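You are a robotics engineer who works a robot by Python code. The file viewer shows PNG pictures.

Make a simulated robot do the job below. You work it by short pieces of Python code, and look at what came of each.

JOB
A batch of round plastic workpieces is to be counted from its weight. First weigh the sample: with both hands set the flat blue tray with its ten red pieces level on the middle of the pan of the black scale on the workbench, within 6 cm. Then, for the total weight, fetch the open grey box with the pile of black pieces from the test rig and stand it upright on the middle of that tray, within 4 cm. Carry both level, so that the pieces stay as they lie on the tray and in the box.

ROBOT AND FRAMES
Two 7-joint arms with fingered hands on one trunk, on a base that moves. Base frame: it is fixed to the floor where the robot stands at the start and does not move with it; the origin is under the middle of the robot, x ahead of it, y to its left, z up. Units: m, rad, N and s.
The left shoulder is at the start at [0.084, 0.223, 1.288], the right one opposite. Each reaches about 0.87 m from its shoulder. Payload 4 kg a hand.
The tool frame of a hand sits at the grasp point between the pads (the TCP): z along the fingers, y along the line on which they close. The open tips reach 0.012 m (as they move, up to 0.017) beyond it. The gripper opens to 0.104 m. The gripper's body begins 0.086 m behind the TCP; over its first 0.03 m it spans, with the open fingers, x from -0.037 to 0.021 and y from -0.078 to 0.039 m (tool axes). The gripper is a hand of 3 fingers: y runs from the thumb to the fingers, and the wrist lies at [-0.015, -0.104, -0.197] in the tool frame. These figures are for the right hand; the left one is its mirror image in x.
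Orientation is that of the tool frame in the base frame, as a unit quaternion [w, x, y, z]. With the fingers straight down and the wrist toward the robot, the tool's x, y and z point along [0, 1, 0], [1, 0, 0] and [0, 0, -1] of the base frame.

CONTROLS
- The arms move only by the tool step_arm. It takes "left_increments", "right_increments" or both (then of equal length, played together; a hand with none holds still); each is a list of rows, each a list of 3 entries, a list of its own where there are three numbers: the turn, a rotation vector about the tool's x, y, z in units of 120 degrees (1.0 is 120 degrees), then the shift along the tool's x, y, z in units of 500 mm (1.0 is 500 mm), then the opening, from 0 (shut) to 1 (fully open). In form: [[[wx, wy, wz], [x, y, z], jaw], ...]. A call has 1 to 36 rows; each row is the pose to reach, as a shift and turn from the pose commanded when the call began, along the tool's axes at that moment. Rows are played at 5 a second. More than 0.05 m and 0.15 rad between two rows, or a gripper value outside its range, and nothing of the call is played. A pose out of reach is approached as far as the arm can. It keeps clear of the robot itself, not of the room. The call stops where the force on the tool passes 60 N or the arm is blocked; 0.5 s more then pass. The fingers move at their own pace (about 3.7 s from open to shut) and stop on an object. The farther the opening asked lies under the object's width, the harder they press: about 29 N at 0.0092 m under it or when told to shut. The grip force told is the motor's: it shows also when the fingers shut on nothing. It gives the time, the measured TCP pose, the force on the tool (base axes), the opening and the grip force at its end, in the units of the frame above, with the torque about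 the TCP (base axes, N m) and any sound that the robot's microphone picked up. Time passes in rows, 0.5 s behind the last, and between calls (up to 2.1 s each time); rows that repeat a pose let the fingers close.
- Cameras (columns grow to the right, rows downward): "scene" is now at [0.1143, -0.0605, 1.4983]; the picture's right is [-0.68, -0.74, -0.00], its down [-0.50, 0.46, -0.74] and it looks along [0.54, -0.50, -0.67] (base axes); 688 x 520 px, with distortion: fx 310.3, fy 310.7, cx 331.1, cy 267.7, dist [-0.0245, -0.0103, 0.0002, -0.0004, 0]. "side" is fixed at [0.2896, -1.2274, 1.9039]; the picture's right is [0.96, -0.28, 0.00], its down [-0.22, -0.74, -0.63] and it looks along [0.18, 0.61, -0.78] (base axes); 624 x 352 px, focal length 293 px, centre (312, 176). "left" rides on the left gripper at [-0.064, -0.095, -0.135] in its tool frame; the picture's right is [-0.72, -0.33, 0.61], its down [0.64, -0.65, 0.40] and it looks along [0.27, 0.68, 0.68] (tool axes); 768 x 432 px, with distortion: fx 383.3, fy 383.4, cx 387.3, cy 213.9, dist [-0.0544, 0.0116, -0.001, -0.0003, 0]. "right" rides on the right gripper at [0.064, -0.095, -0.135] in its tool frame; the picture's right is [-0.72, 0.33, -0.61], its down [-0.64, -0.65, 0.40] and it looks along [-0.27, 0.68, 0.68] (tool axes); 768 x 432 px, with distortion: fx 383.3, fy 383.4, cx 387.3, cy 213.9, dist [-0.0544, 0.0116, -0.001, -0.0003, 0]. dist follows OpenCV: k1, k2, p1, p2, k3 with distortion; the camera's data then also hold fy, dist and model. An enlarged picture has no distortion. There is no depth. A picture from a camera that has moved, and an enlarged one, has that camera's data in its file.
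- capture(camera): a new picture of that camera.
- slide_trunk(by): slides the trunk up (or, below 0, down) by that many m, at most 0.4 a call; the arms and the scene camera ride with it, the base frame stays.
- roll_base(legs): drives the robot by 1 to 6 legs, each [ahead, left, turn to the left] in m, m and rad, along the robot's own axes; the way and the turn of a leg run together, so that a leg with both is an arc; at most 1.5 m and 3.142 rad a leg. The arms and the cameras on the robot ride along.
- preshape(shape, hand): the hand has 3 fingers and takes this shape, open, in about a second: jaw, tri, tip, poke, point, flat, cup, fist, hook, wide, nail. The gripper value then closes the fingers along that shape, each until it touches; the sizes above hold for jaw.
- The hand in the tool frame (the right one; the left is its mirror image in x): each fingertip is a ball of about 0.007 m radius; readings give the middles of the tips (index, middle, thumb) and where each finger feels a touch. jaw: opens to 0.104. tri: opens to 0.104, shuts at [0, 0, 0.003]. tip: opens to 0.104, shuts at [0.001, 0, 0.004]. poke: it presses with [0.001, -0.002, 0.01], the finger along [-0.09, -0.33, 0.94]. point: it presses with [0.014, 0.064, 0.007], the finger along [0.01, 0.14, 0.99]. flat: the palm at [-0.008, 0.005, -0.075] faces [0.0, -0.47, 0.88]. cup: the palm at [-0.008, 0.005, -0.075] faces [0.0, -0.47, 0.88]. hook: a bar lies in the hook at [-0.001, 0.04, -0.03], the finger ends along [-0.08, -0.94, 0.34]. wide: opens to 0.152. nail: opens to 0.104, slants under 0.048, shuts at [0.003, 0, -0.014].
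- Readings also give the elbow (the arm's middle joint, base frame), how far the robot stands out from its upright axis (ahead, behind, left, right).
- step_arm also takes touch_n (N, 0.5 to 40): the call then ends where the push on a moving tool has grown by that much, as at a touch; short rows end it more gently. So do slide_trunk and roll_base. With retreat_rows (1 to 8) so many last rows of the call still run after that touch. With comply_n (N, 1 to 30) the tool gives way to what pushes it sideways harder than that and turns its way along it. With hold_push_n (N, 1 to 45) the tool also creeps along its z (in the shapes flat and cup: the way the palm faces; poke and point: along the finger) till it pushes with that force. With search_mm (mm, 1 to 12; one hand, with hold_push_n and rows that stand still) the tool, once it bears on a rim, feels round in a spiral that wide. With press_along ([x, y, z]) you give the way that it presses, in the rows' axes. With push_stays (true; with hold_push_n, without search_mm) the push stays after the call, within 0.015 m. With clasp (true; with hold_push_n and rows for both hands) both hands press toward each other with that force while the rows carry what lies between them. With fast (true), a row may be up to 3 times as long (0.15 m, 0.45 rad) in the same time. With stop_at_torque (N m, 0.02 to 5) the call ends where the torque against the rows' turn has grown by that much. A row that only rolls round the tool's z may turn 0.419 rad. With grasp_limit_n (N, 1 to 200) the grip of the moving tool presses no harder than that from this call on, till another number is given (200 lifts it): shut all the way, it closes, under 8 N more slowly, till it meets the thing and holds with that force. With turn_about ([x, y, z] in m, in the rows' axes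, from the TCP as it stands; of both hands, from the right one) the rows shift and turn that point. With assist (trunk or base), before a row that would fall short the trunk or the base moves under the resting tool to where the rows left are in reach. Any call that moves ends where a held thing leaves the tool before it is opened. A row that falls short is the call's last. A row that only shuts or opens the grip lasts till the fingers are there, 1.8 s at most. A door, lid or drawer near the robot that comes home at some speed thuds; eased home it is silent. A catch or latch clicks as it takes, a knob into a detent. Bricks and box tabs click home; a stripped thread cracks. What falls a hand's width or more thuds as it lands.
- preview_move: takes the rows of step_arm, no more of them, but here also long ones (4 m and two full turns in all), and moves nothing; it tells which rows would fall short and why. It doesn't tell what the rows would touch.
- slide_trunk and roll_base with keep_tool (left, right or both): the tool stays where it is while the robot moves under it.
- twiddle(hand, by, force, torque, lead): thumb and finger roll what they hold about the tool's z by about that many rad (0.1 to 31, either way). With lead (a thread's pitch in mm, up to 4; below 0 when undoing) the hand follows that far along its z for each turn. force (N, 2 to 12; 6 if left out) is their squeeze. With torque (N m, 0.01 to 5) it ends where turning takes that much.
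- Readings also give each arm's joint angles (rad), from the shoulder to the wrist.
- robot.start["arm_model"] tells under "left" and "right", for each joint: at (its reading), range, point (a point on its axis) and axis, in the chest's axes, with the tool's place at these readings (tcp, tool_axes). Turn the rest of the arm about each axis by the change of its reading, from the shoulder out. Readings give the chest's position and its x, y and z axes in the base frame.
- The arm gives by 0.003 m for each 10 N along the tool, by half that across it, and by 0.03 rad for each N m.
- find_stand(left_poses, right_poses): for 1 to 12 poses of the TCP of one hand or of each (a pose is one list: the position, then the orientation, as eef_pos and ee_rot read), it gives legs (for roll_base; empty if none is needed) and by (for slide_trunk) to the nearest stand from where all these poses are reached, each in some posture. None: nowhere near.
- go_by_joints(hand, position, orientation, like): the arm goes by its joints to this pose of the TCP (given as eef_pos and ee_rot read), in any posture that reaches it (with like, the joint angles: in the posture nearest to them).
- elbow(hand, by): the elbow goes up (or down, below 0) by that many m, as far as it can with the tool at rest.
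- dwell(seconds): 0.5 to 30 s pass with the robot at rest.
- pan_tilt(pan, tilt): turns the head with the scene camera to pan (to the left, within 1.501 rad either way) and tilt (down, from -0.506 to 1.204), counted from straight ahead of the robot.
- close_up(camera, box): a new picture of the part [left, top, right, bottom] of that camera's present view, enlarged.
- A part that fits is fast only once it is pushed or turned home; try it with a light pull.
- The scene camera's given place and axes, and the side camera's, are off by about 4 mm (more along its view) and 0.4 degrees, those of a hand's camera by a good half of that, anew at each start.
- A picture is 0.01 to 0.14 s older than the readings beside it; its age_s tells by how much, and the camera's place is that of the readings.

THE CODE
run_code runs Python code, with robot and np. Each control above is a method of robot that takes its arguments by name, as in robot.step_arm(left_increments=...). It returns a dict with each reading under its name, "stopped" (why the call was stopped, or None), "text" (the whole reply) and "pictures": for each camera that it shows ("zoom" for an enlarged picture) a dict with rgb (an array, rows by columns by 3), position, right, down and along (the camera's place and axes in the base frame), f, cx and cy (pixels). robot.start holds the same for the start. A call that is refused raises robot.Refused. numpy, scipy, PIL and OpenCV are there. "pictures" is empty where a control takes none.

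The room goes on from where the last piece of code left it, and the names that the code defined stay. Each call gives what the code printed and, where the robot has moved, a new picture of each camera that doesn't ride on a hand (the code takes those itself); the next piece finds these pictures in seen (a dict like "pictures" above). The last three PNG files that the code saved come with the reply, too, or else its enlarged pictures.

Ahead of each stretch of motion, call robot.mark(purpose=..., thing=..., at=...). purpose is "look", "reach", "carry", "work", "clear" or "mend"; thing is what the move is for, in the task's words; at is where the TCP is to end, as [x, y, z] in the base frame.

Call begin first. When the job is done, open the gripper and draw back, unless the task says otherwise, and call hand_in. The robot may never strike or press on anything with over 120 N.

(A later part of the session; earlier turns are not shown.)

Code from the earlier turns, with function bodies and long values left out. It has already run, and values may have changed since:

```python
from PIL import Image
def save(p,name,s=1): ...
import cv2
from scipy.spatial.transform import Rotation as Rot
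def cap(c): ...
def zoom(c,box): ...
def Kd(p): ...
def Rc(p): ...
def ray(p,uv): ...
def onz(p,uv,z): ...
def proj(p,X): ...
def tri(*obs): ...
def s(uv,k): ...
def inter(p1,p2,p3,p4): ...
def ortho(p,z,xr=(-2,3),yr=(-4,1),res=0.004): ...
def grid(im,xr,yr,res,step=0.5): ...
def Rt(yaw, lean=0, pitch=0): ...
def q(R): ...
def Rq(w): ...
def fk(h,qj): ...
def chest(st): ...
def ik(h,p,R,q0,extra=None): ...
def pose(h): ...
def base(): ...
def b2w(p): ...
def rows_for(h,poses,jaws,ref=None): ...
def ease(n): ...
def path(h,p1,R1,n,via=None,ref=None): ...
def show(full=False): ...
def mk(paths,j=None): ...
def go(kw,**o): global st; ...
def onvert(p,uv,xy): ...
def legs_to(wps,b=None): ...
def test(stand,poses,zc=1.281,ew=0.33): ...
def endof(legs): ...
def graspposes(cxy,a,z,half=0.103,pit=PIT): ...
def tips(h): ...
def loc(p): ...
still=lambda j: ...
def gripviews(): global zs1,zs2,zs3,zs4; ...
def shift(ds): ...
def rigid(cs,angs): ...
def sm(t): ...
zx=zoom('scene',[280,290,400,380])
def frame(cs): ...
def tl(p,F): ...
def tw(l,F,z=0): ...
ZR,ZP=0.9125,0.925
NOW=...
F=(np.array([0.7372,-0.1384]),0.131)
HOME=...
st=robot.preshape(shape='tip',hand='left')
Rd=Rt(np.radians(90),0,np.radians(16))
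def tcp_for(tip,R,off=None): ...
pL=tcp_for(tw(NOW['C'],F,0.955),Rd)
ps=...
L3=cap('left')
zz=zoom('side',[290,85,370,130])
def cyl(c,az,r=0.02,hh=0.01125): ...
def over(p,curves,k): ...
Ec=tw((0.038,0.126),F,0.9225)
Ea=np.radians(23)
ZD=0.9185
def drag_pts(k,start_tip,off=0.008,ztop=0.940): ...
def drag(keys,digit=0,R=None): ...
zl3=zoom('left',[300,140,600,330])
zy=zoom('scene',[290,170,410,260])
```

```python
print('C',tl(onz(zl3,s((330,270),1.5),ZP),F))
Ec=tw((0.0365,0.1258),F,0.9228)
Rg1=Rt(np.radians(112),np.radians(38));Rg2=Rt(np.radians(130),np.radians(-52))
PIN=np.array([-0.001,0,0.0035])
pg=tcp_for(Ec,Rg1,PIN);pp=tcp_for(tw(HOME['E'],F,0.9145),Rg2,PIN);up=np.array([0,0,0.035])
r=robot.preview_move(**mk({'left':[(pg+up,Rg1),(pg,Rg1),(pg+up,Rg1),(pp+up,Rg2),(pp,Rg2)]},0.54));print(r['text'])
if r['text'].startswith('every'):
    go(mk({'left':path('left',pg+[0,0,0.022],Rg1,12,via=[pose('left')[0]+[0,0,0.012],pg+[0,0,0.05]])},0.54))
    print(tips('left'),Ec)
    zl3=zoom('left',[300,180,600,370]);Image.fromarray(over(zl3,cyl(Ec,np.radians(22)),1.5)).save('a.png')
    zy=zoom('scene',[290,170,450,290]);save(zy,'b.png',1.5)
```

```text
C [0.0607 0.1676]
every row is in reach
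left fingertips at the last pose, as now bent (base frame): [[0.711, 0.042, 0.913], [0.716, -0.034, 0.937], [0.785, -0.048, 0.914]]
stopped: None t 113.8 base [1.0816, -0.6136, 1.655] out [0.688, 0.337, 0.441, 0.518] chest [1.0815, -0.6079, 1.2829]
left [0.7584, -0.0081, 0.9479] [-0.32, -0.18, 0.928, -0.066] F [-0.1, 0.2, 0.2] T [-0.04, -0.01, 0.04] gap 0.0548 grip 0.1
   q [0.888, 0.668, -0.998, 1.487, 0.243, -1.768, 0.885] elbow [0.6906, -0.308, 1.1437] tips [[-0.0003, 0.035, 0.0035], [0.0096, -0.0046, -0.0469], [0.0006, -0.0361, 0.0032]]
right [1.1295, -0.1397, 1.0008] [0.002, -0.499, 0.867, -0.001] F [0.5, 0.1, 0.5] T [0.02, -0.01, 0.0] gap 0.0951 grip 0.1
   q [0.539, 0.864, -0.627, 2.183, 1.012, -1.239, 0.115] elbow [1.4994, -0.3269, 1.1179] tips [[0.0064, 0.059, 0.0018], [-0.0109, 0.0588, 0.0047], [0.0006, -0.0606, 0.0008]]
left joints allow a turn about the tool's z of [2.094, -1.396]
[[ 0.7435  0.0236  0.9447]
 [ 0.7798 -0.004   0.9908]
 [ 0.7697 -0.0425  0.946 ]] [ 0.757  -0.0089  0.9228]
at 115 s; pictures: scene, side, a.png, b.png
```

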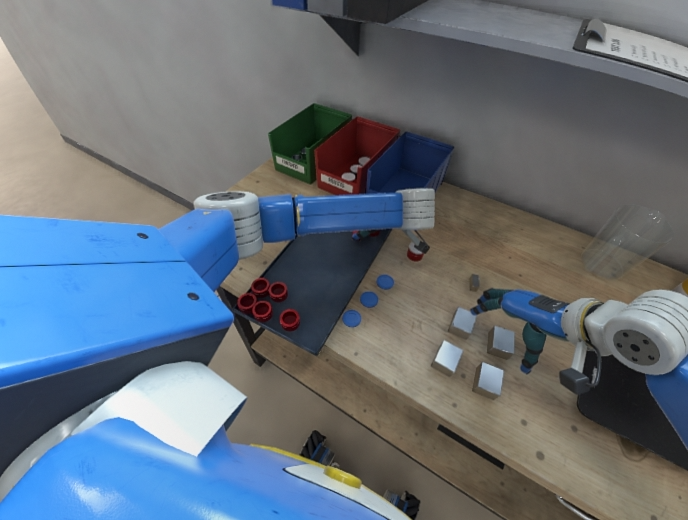

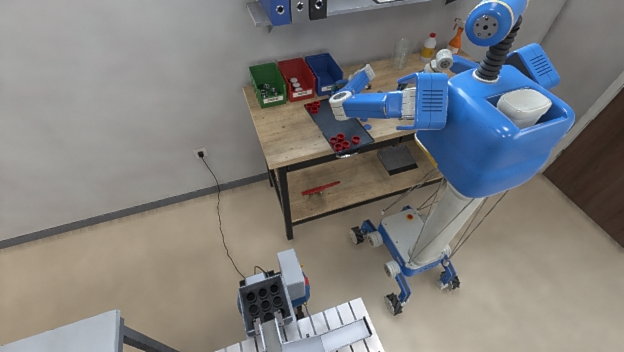

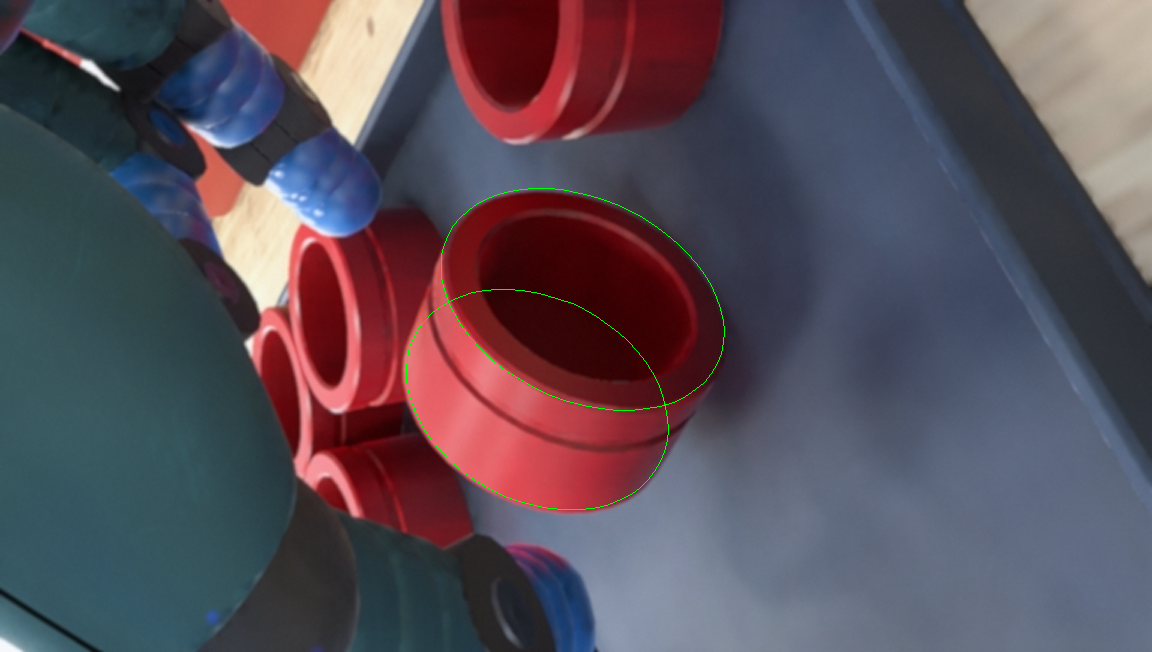

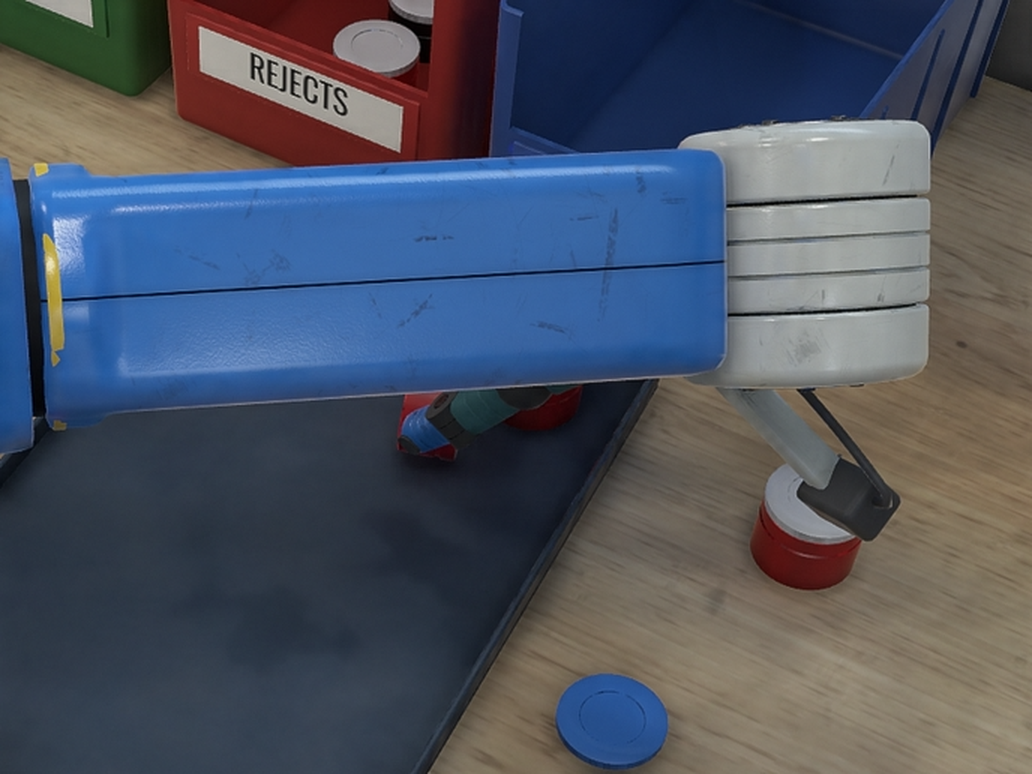

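```python
t=tips('left');d=Ec-(t[0]+t[2])/2;p0,R0=pose('left')
rows=rows_for('left',[(p0+d*u,R0) for u in list(ease(5))+[1,1,1,1]],[0.54]*6+[0.32]*3)
go({'left_increments':rows},grasp_limit_n=9)
print(tips('left'))
zl3=zoom('left',[300,180,600,370]);Image.fromarray(over(zl3,cyl(Ec,np.radians(22)),1.5)).save('a.png')
```

```text
stopped: None t 120.6 base [1.0816, -0.6136, 1.655] out [0.685, 0.337, 0.435, 0.518] chest [1.0815, -0.6079, 1.2829]
left [0.7593, -0.0071, 0.9248] [-0.32, -0.18, 0.928, -0.066] F [-0.2, -0.9, 0.1] T [0.0, 0.0, -0.01] gap 0.0336 grip 2.8
   q [0.866, 0.642, -1.014, 1.44, 0.218, -1.728, 0.901] elbow [0.6961, -0.308, 1.1373] tips [[0.0002, 0.0249, 0.0042], [0.0094, -0.0033, -0.0568], [0.0001, -0.0259, 0.0034]]
right [1.1296, -0.1397, 1.0008] [0.002, -0.499, 0.867, -0.001] F [-0.9, 0.8, -0.5] T [0.01, 0.02, 0.01] gap 0.0951 grip 0.1
   q [0.539, 0.864, -0.627, 2.183, 1.012, -1.239, 0.115] elbow [1.4994, -0.3269, 1.1179] tips [[0.0064, 0.059, 0.0018], [-0.0109, 0.0588, 0.0047], [0.0006, -0.0606, 0.0008]]
left_mean force [-0.01, -0.1, 0.08]
left_touch [[0.0001, 0.0185, 0.0043], None, [-0.0002, -0.02, 0.0034]]
right_mean force [0.06, -0.14, 0.11]
left joints allow a turn about the tool's z of [2.094, -1.222]
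[[ 0.7474  0.0149  0.9214]
 [ 0.786   0.0006  0.9753]
 [ 0.767  -0.0319  0.9224]]
at 121 s; pictures: scene, side, a.png
```

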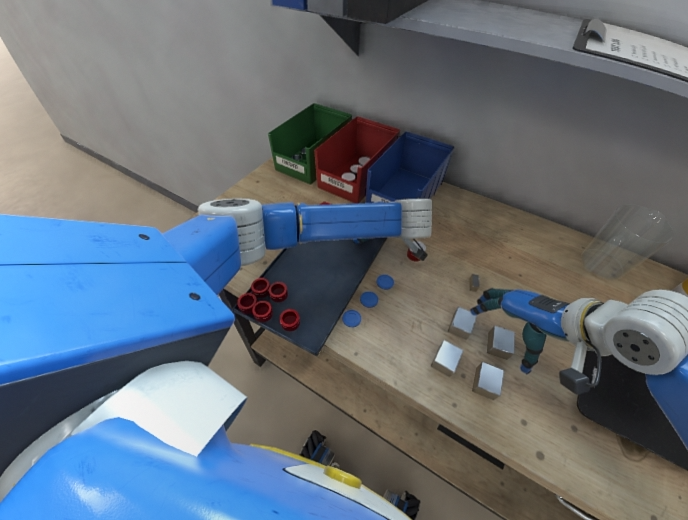

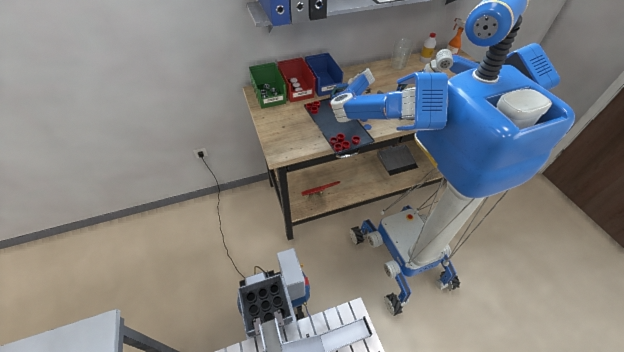

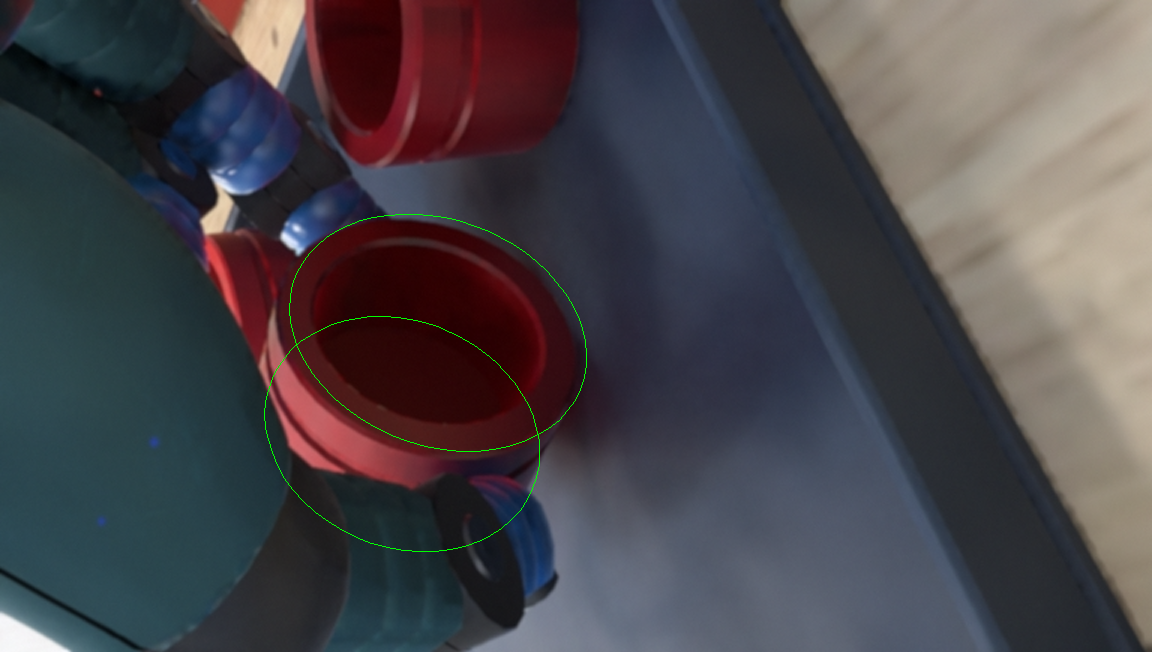

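```python
p0,R0=pose('left');PIN=R0.inv().apply(Ec+[0,0,-0.0003]-p0);print(PIN)
Eh=tw(HOME['E'],F,0.9195);n=23;ps=[]
for i in range(1,n+1):
    u=sm((i-3)/18);R=R0*Rot.from_rotvec((R0.inv()*Rg2).as_rotvec()*u)
    c_=Ec+(Eh-Ec)*u+np.array([0,0,0.025*(sm((i-1)/5)-sm((i-18)/5))])
    ps.append((tcp_for(c_,R,PIN),R))
kw=mk({'left':ps},0.28);r=robot.preview_move(**kw);print(r['text'])
if r['text'].startswith('every'):
    go(kw)
    def vcyl(c,r=0.02,hh=0.01125):
        t=np.linspace(0,2*np.pi,60);ring=r*np.stack([np.cos(t),np.sin(t),0*t],1);return [c+ring-[0,0,hh],c+ring+[0,0,hh]]
    zl3=zoom('left',[300,180,600,370]);Image.fromarray(over(zl3,vcyl(Eh),1.5)).save('a.png')
    zy=zoom('scene',[290,170,410,260]);save(zy,'b.png',1.5)
```

```text
[ 0.0008 -0.0008  0.0036]
every row is in reach
left fingertips at the last pose, as now bent (base frame): [[0.733, 0.018, 0.92], [0.712, -0.036, 0.948], [0.764, -0.021, 0.92]]
stopped: None t 128.1 base [1.0816, -0.6136, 1.655] out [0.667, 0.337, 0.52, 0.517] chest [1.0804, -0.6081, 1.282]
left [0.7463, -0.0044, 0.9218] [0.411, -0.307, 0.845, 0.152] F [1.4, 0.2, -0.2] T [0.01, -0.02, 0.0] gap 0.0327 grip 8.6
   q [0.141, 0.782, -0.307, 1.677, 0.529, -0.52, 1.422] elbow [0.6302, -0.5068, 1.0557] tips [[0.0, 0.0233, 0.0044], [0.0086, -0.0026, -0.0574], [0.0001, -0.0259, 0.0034]]
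right [1.1271, -0.1397, 1.0007] [0.002, -0.499, 0.867, -0.001] F [-0.3, -0.1, -0.2] T [0.01, 0.01, -0.01] gap 0.0951 grip 0.0
   q [0.541, 0.862, -0.625, 2.182, 1.014, -1.239, 0.115] elbow [1.4987, -0.3302, 1.1122] tips [[0.0064, 0.059, 0.0018], [-0.0109, 0.0588, 0.0047], [0.0006, -0.0606, 0.0008]]
left_touch [[0.0001, 0.0182, 0.0033], None, [-0.0002, -0.0201, 0.0027]]
left joints allow a turn about the tool's z of [2.269, -2.967]
at 129 s; pictures: scene, side, a.png, b.png
```

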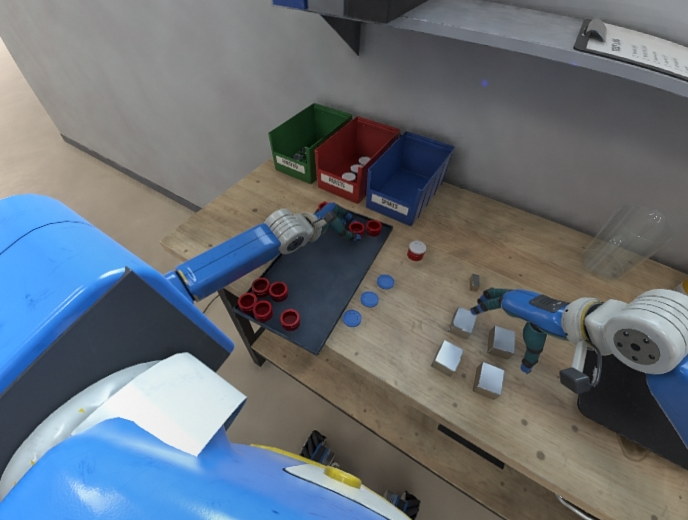

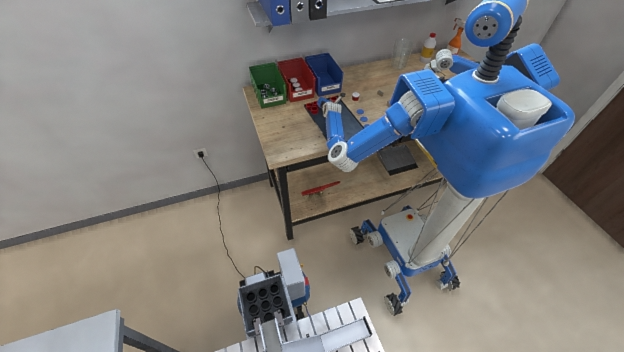

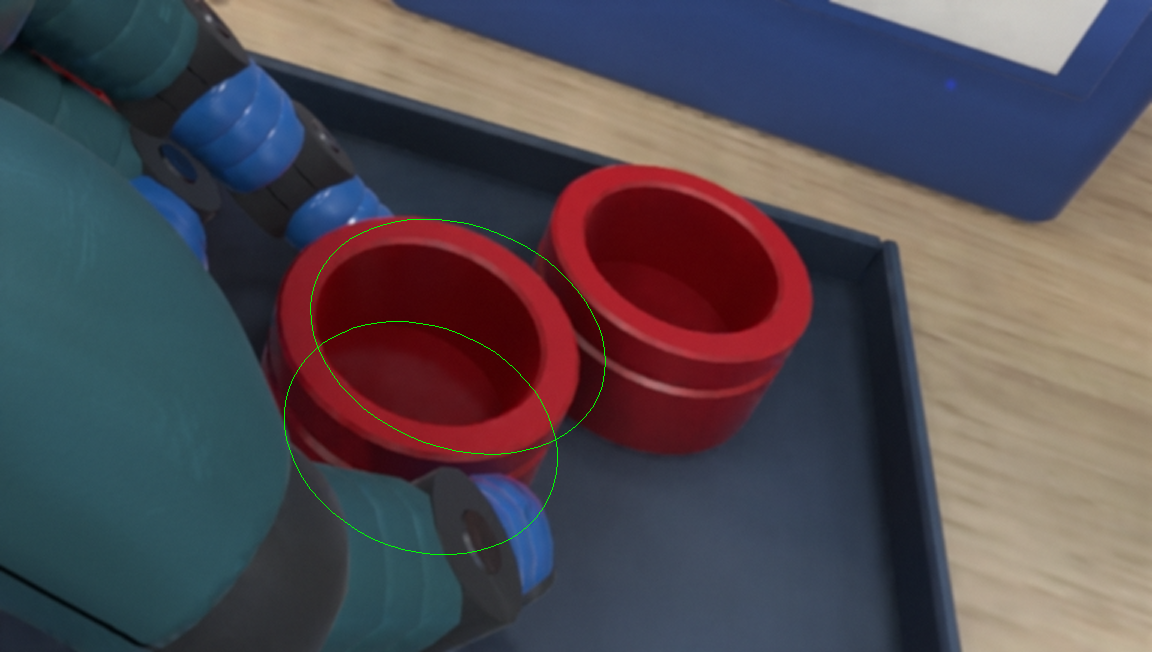

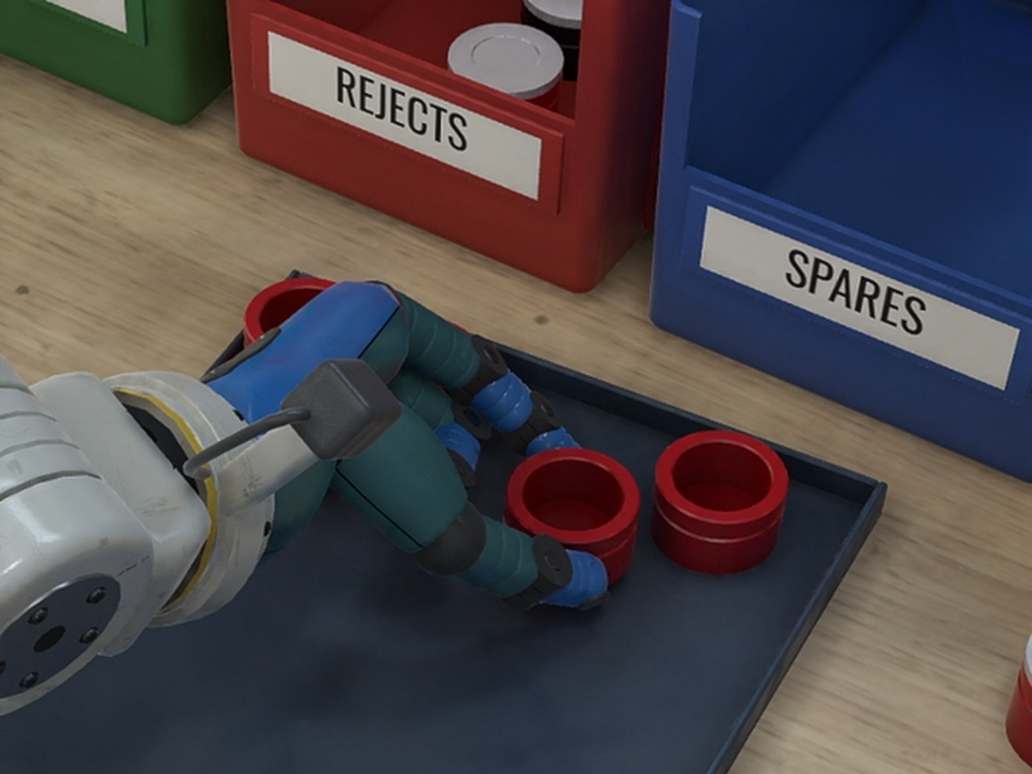

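```python
p0,R0=pose('left');cnow=p0+R0.apply(PIN);tgt=tw(HOME['E'],F,0.9135);d=tgt-cnow;print(d)
ps=[(p0+d*u,R0) for u in list(ease(4))+[1,1,1]];js=[0.28]*5+[0.55]*2
pB=tcp_for(tw(NOW['B'],F,0.945),Rd,np.array([-0.0002,0.0587,0.0031]))
ps2=path('left',pB,Rd,15,via=[p0+d+[0,0,0.07],pB+[0,0,0.025]],ref=(p0+d,R0))
kw={'left_increments':rows_for('left',ps+ps2,js+[0.55]*3+[1.0]*12)}
r=robot.preview_move(**kw);print(r['text'])
if r['text'].startswith('every'):
    go(kw);print(tl(tips('left')[0],F),tips('left'))
    zy=zoom('scene',[290,170,410,260]);save(zy,'b.png',1.5)
    L3=cap('left');save(L3,'a.png',1.5)
```

```text
[ 0.0007  0.0029 -0.0054]
every row is in reach
left fingertips at the last pose, as now bent (base frame): [[0.673, -0.009, 0.954], [0.664, -0.017, 1.021], [0.673, -0.056, 0.969]]
stopped: None t 137.2 base [1.0816, -0.6136, 1.655] out [0.68, 0.337, 0.551, 0.517] chest [1.0802, -0.6076, 1.2822]
left [0.6751, -0.0296, 0.9634] [0.003, 0.001, 0.99, -0.141] F [-0.2, 0.1, 0.2] T [-0.01, 0.02, 0.03] gap 0.0948 grip 0.1
   q [0.775, 1.122, -0.787, 1.463, 1.204, -1.173, 0.354] elbow [0.5782, -0.3916, 1.2081] tips [[0.0001, 0.0556, 0.0031], [0.009, -0.0046, -0.0467], [0.0007, -0.0595, 0.0012]]
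right [1.1269, -0.1397, 1.0007] [0.002, -0.499, 0.867, -0.002] F [-1.1, -0.4, -0.6] T [-0.02, -0.01, -0.04] gap 0.0951 grip 0.0
   q [0.541, 0.864, -0.625, 2.183, 1.014, -1.239, 0.117] elbow [1.4987, -0.3302, 1.1122] tips [[0.0064, 0.059, 0.0018], [-0.0109, 0.0588, 0.0047], [0.0006, -0.0606, 0.0008]]
left joints allow a turn about the tool's z of [1.222, -2.269]
[-0.0404  0.168 ] [[ 0.6752  0.0229  0.9449]
 [ 0.6658 -0.021   1.0095]
 [ 0.6742 -0.0871  0.9789]]
at 138 s; pictures: scene, side, b.png, a.png
```

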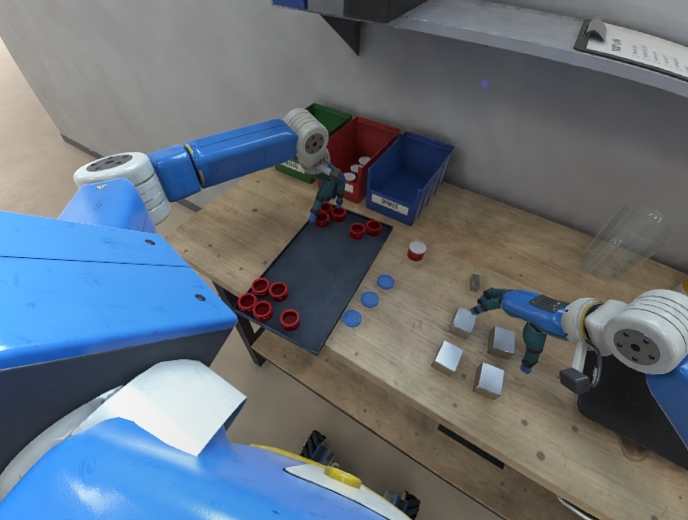

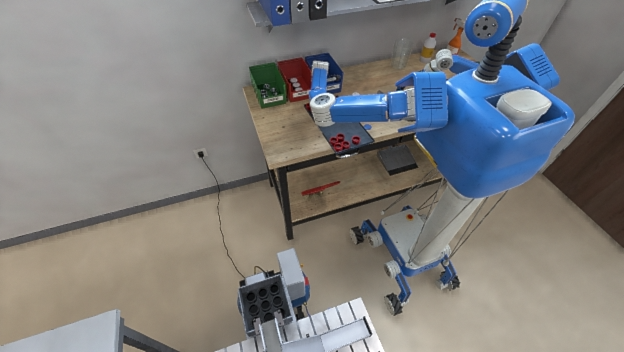

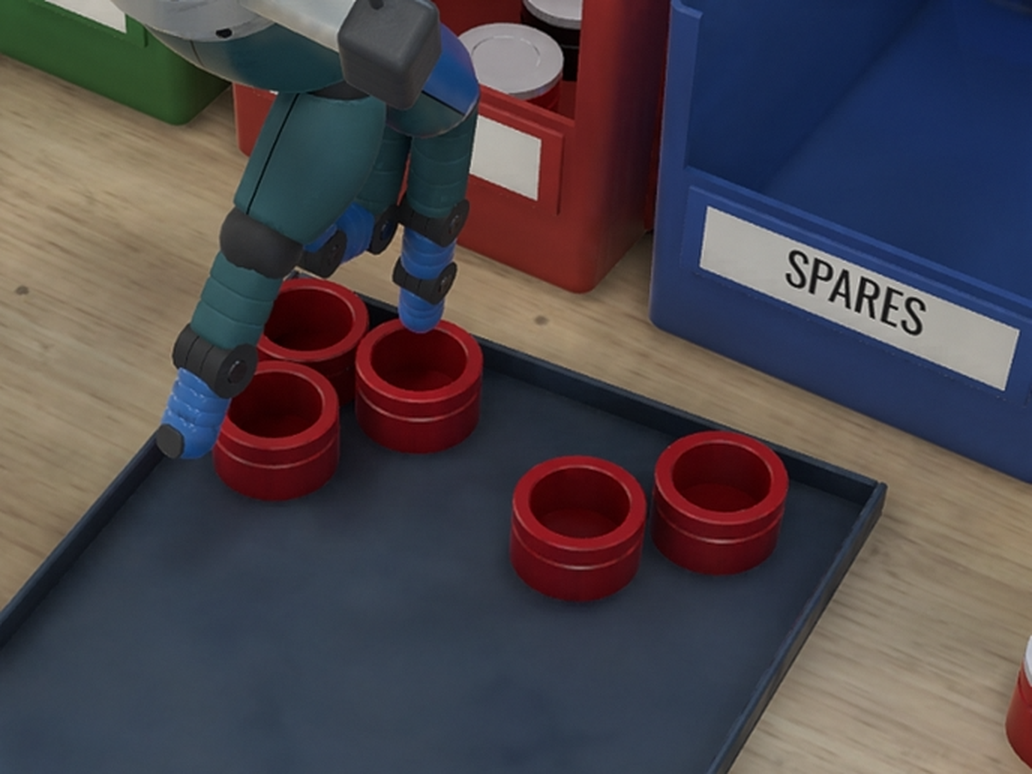

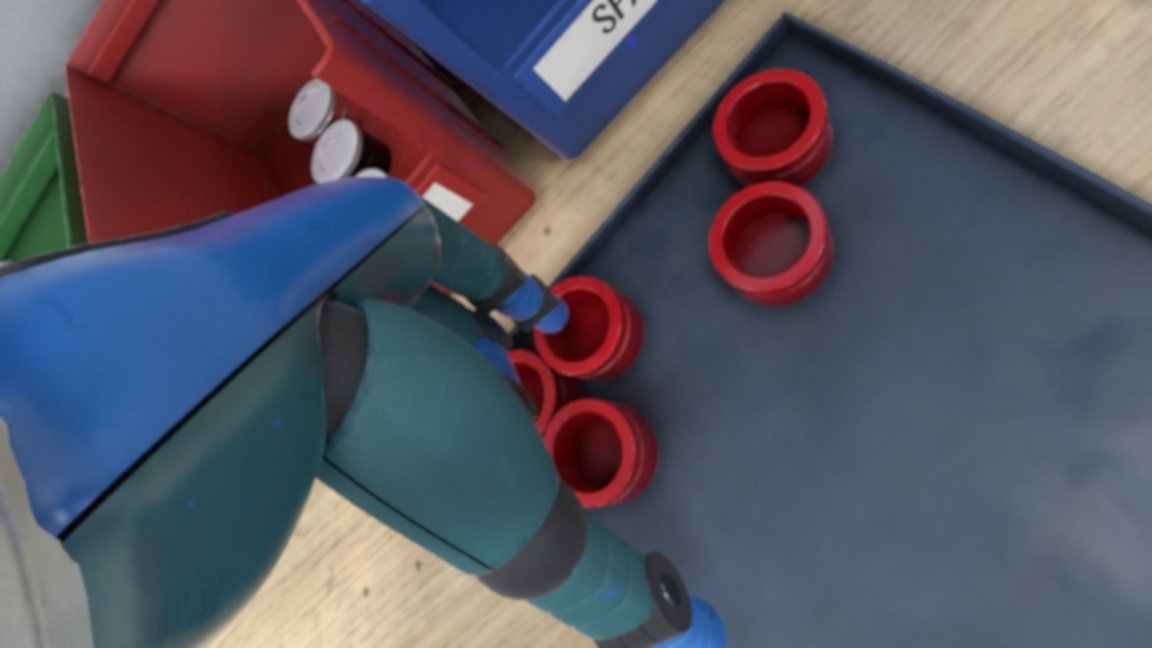

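```python
print({k:tl(onz(L3,s(u,1.5),ZP),F) for k,u in dict(C=(769,117),E=(768,236),B=(577,326),D=(588,451)).items()})
drag('BD')
if st['stopped'] is None: drag('A')
zy=zoom('scene',[290,170,410,260]);save(zy,'b.png',1.5)
L3=cap('left');save(L3,'a.png',1.5)
zy2=zoom('scene',[220,265,340,355]);save(zy2,'c.png',1.5)
```

```text
{'C': array([0.0657, 0.169 ]), 'E': array([0.0318, 0.1371]), 'B': array([-0.0417,  0.1711]), 'D': array([-0.0708,  0.1308])}
35
stopped: None t 147.5 base [1.0816, -0.6136, 1.655] out [0.647, 0.337, 0.565, 0.517] chest [1.08, -0.6077, 1.2827]
left [0.6919, -0.0604, 0.959] [0.0, 0.003, 0.99, -0.139] F [-0.2, -0.6, 0.5] T [0.03, 0.01, -0.01] gap 0.0948 grip 0.1
   q [0.702, 1.18, -0.775, 1.632, 1.161, -1.166, 0.468] elbow [0.5726, -0.409, 1.2103] tips [[0.0001, 0.0556, 0.0031], [0.009, -0.0046, -0.0467], [0.0007, -0.0595, 0.0012]]
right [1.127, -0.1395, 1.0006] [0.002, -0.499, 0.867, -0.002] F [0.6, 0.0, -0.4] T [-0.02, -0.02, 0.02] gap 0.0951 grip 0.0
   q [0.543, 0.864, -0.625, 2.183, 1.016, -1.241, 0.117] elbow [1.5009, -0.3285, 1.1168] tips [[0.0064, 0.059, 0.0018], [-0.0109, 0.0588, 0.0047], [0.0006, -0.0606, 0.0008]]
left joints allow a turn about the tool's z of [1.745, -2.443]
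16
stopped: None t 151.3 base [1.0816, -0.6136, 1.655] out [0.679, 0.337, 0.553, 0.517] chest [1.08, -0.6077, 1.2831]
left [0.6609, -0.031, 0.9581] [0.001, -0.003, 0.99, -0.138] F [0.9, 0.0, 0.1] T [0.01, 0.0, 0.01] gap 0.0949 grip 0.1
   q [0.761, 1.134, -0.787, 1.442, 1.211, -1.148, 0.333] elbow [0.578, -0.3937, 1.2105] tips [[0.0001, 0.0556, 0.0031], [0.009, -0.0046, -0.0467], [0.0007, -0.0595, 0.0012]]
right [1.127, -0.1396, 1.0007] [0.002, -0.499, 0.867, -0.002] F [-0.6, 0.8, 0.6] T [0.0, 0.02, 0.02] gap 0.0951 grip 0.1
   q [0.541, 0.864, -0.625, 2.183, 1.014, -1.241, 0.117] elbow [1.4997, -0.3301, 1.1143] tips [[0.0064, 0.059, 0.0018], [-0.0109, 0.0588, 0.0047], [0.0006, -0.0606, 0.0008]]
left joints allow a turn about the tool's z of [1.222, -2.094]
at 152 s; pictures: scene, side, b.png, a.png, c.png
```

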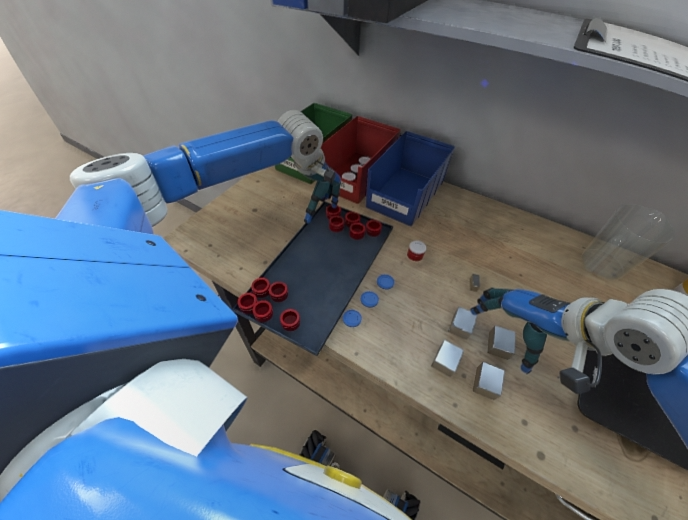

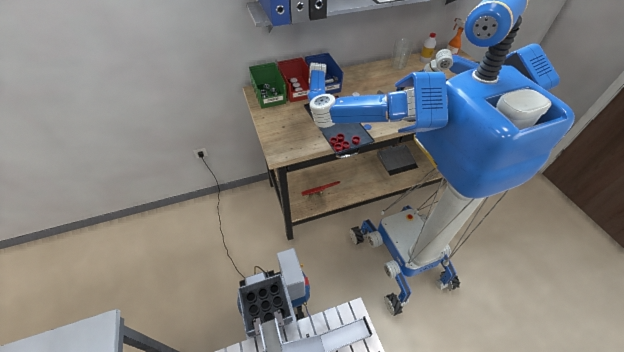

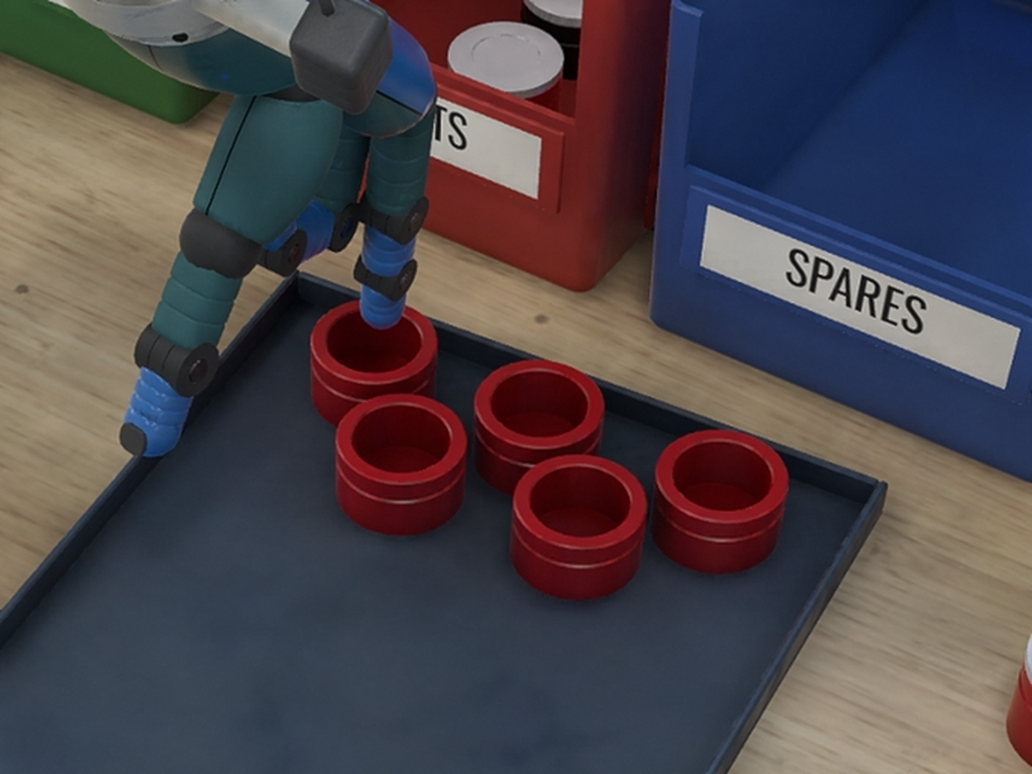

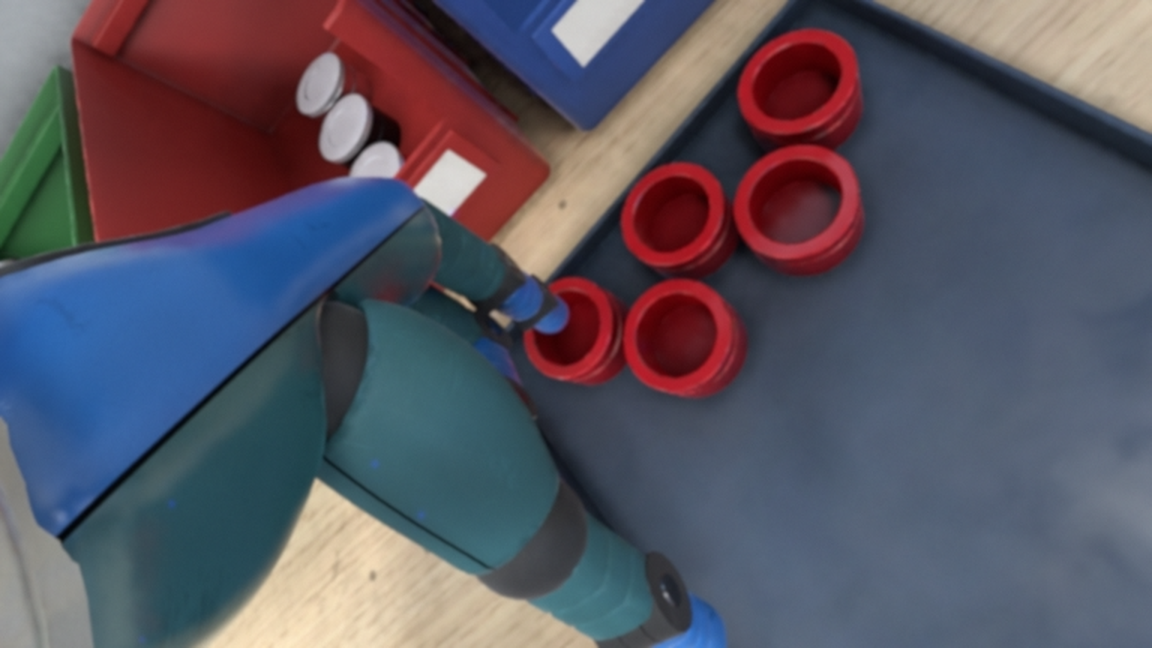

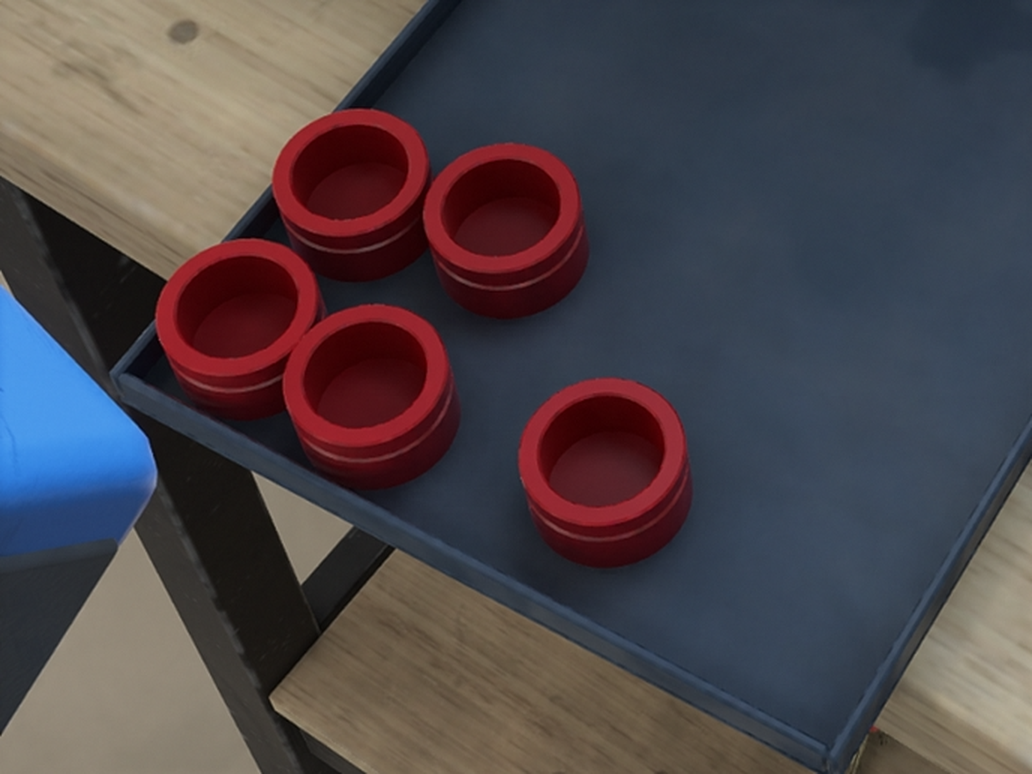

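```python
cs=[onz(zy2,s((109,373),1.5),ZR),onz(zx,s((305,548),1.5),ZR),onz(zy,s((886,483),1.5),ZR),onz(zy,s((293,270),1.5),ZR)];Fh=frame(cs);print(Fh)
print({k:tl(onz(zy,s(u,1.5),ZP),Fh) for k,u in dict(A=(373,341),B=(539,403),C=(721,477),D=(401,440),E=(579,502)).items()})
NOW.update({k:tl(onz(zy2,s(u,1.5),ZP),Fh) for k,u in dict(a=(238,306),b=(367,376),c=(603,451),d=(351,172),e=(503,208)).items()});print(NOW)
Rn=Rt(np.radians(25),0,np.radians(14));off=np.array(st['left_fingertips'][0])
def drag_poses(keys,t,R,o):
    pts=[]
    for k in keys:
        pts+=drag_pts(k,t,off=o);t=pts[-1]
    return [(tcp_for(p_,R,off),R) for p_ in pts]
t0=tw(NOW['c']+[0.002,0],F,0.94)
ps=path('left',tcp_for(t0,Rn,off),Rn,15,via=[pose('left')[0]+[0.02,-0.04,0.03],tcp_for(t0,Rn,off)+[-0.02,0.04,0.03]])+drag_poses('c',t0,Rn,0.0055)[2:]
r=robot.preview_move(**mk({'left':ps+[(tcp_for(tw(NOW['a'],F,ZD),Rn,off),Rn)]}));print(len(ps),r['text'])
if r['text'].startswith('every'):
    go(mk({'left':ps}));print(tl(tips('left')[0],F))
    L3=cap('left');save(L3,'a.png',1.5)
    zy2=zoom('scene',[220,265,340,355]);save(zy2,'c.png',1.5)
```

```text
(array([ 0.7354, -0.1345]), np.float64(0.13509943488924292))
{'A': array([-0.0581,  0.1696]), 'B': array([0.0006, 0.1689]), 'C': array([0.0631, 0.1657]), 'D': array([-0.0292,  0.1339]), 'E': array([0.0301, 0.1357])}
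{'A': array([-0.0822,  0.1685]), 'B': array([-0.0414,  0.169 ]), 'C': array([0.0337, 0.1692]), 'D': array([-0.071 ,  0.1294]), 'a': array([-0.0818, -0.173 ]), 'b': array([-0.0416, -0.174 ]), 'c': array([ 0.0202, -0.1638]), 'd': array([-0.0816, -0.1267]), 'e': array([-0.0407, -0.1172])}
29 every row is in reach
left fingertips at the last pose, as now bent (base frame): [[0.678, -0.32, 0.919], [0.632, -0.332, 0.982], [0.576, -0.368, 0.949]]
stopped: None t 160.7 base [1.0816, -0.6136, 1.655] out [0.525, 0.337, 0.617, 0.517] chest [1.0798, -0.6084, 1.2824]
left [0.771, -0.3203, 0.9568] [-0.067, 0.532, 0.838, -0.103] F [0.0, 0.1, 0.2] T [0.02, 0.0, 0.03] gap 0.0948 grip 0.1
   q [0.182, 1.744, -0.679, 2.421, 1.475, -0.738, -0.433] elbow [0.5298, -0.5493, 1.3248] tips [[0.0001, 0.0556, 0.0031], [0.009, -0.0046, -0.0467], [0.0007, -0.0595, 0.0012]]
right [1.127, -0.1396, 1.0007] [0.002, -0.499, 0.867, -0.002] F [0.1, 0.0, -0.5] T [0.0, 0.03, 0.04] gap 0.0951 grip 0.0
   q [0.543, 0.862, -0.625, 2.18, 1.016, -1.241, 0.115] elbow [1.4978, -0.3258, 1.1145] tips [[0.0064, 0.059, 0.0018], [-0.0109, 0.0588, 0.0047], [0.0006, -0.0606, 0.0008]]
left joints allow a turn about the tool's z of [3.84, -0.349]
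[ 0.0604 -0.1685]
at 161 s; pictures: scene, side, a.png, c.png
```

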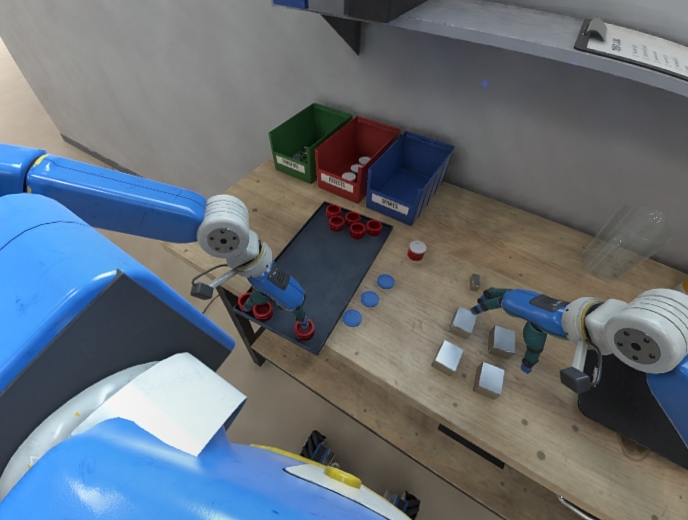

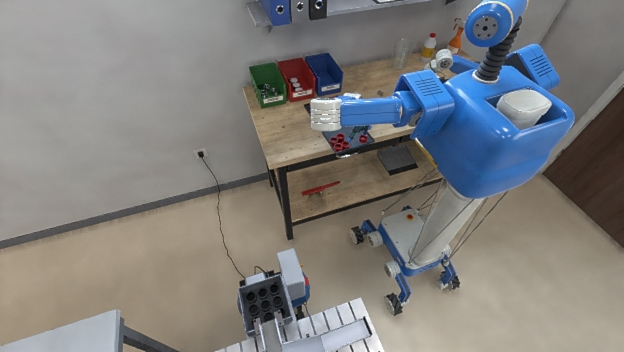

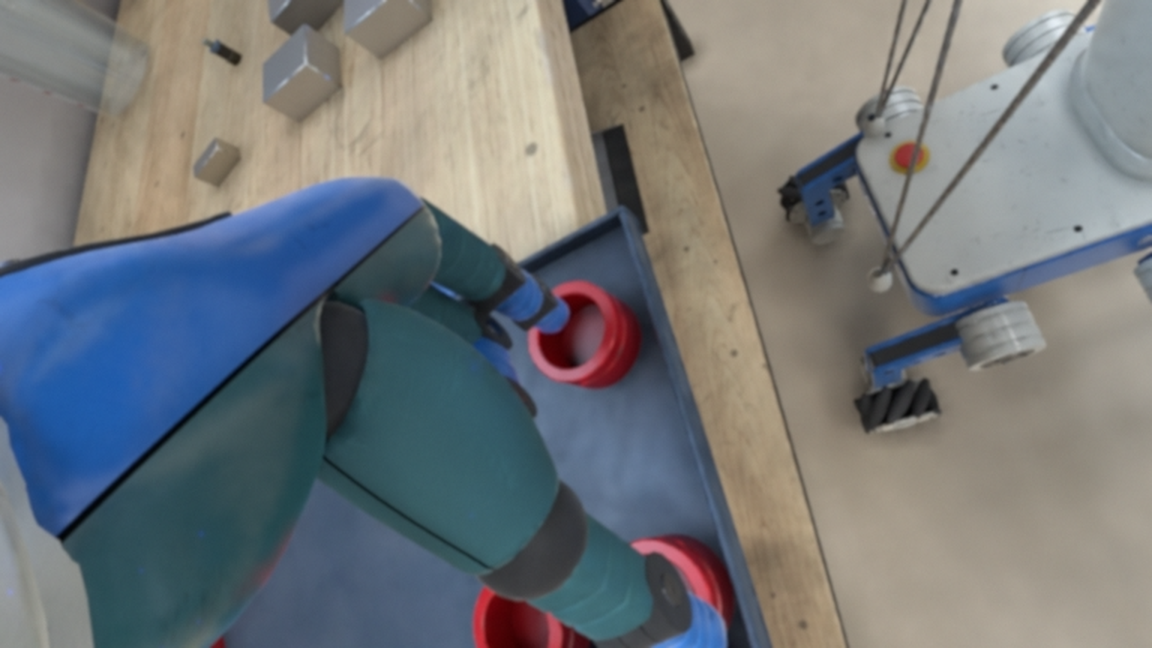

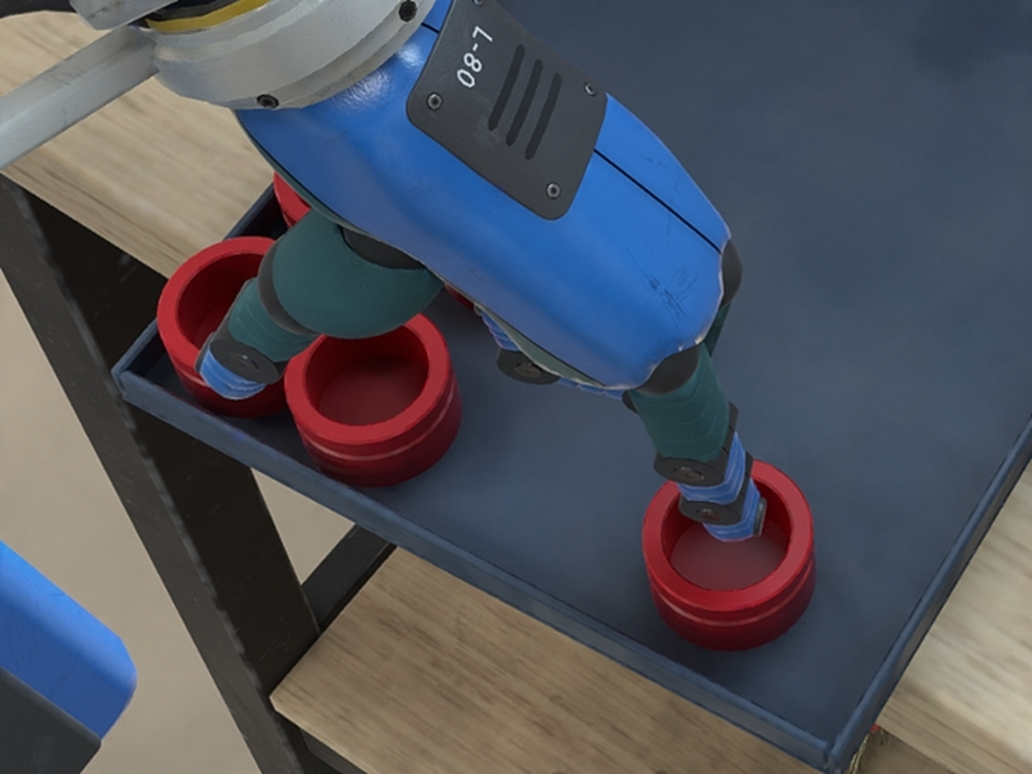

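```python
print('c',tl(onz(zy2,s((728,535),1.5),ZP),Fh),tl(onz(L3,s((573,331),1.5),ZP),F),'corner',tl(onz(L3,s((622,206),1.5),ZR),F))
ps=drag_poses('ebda',tips('left')[0],Rn,0.007);print(len(ps))
for keys in ('e','bd','a'):
    ps=drag_poses(keys,tips('left')[0],Rn,0.007)
    if len(ps)>36: ps=ps[len(ps)-36:]
    kw=mk({'left':ps});r=robot.preview_move(**kw)
    if not r['text'].startswith('every'): print(r['text']);break
    st=robot.step_arm(**kw);print(keys,len(ps),st['stopped'],tl(tips('left')[0],F),tips('left')[0][2])
    if st['stopped']: break
show()
L3=cap('left');save(L3,'a.png',1.5)
zr3=zoom('scene',[200,190,420,356]);save(zr3,'c.png',2)
```

```text
c [ 0.0581 -0.1692] [ 0.058  -0.1686] corner [ 0.1071 -0.199 ]
80
e 24 None [ 0.0326 -0.1379] 0.9405204323733708
Traceback (most recent call last):
  File "code48", line 9, in <module>
    st=robot.step_arm(**kw);print(keys,len(ps),st['stopped'],tl(tips('left')[0],F),tips('left')[0][2])
Refused: row 1 steps farther than a row can; nothing moved
at 169 s; pictures: scene, side
```

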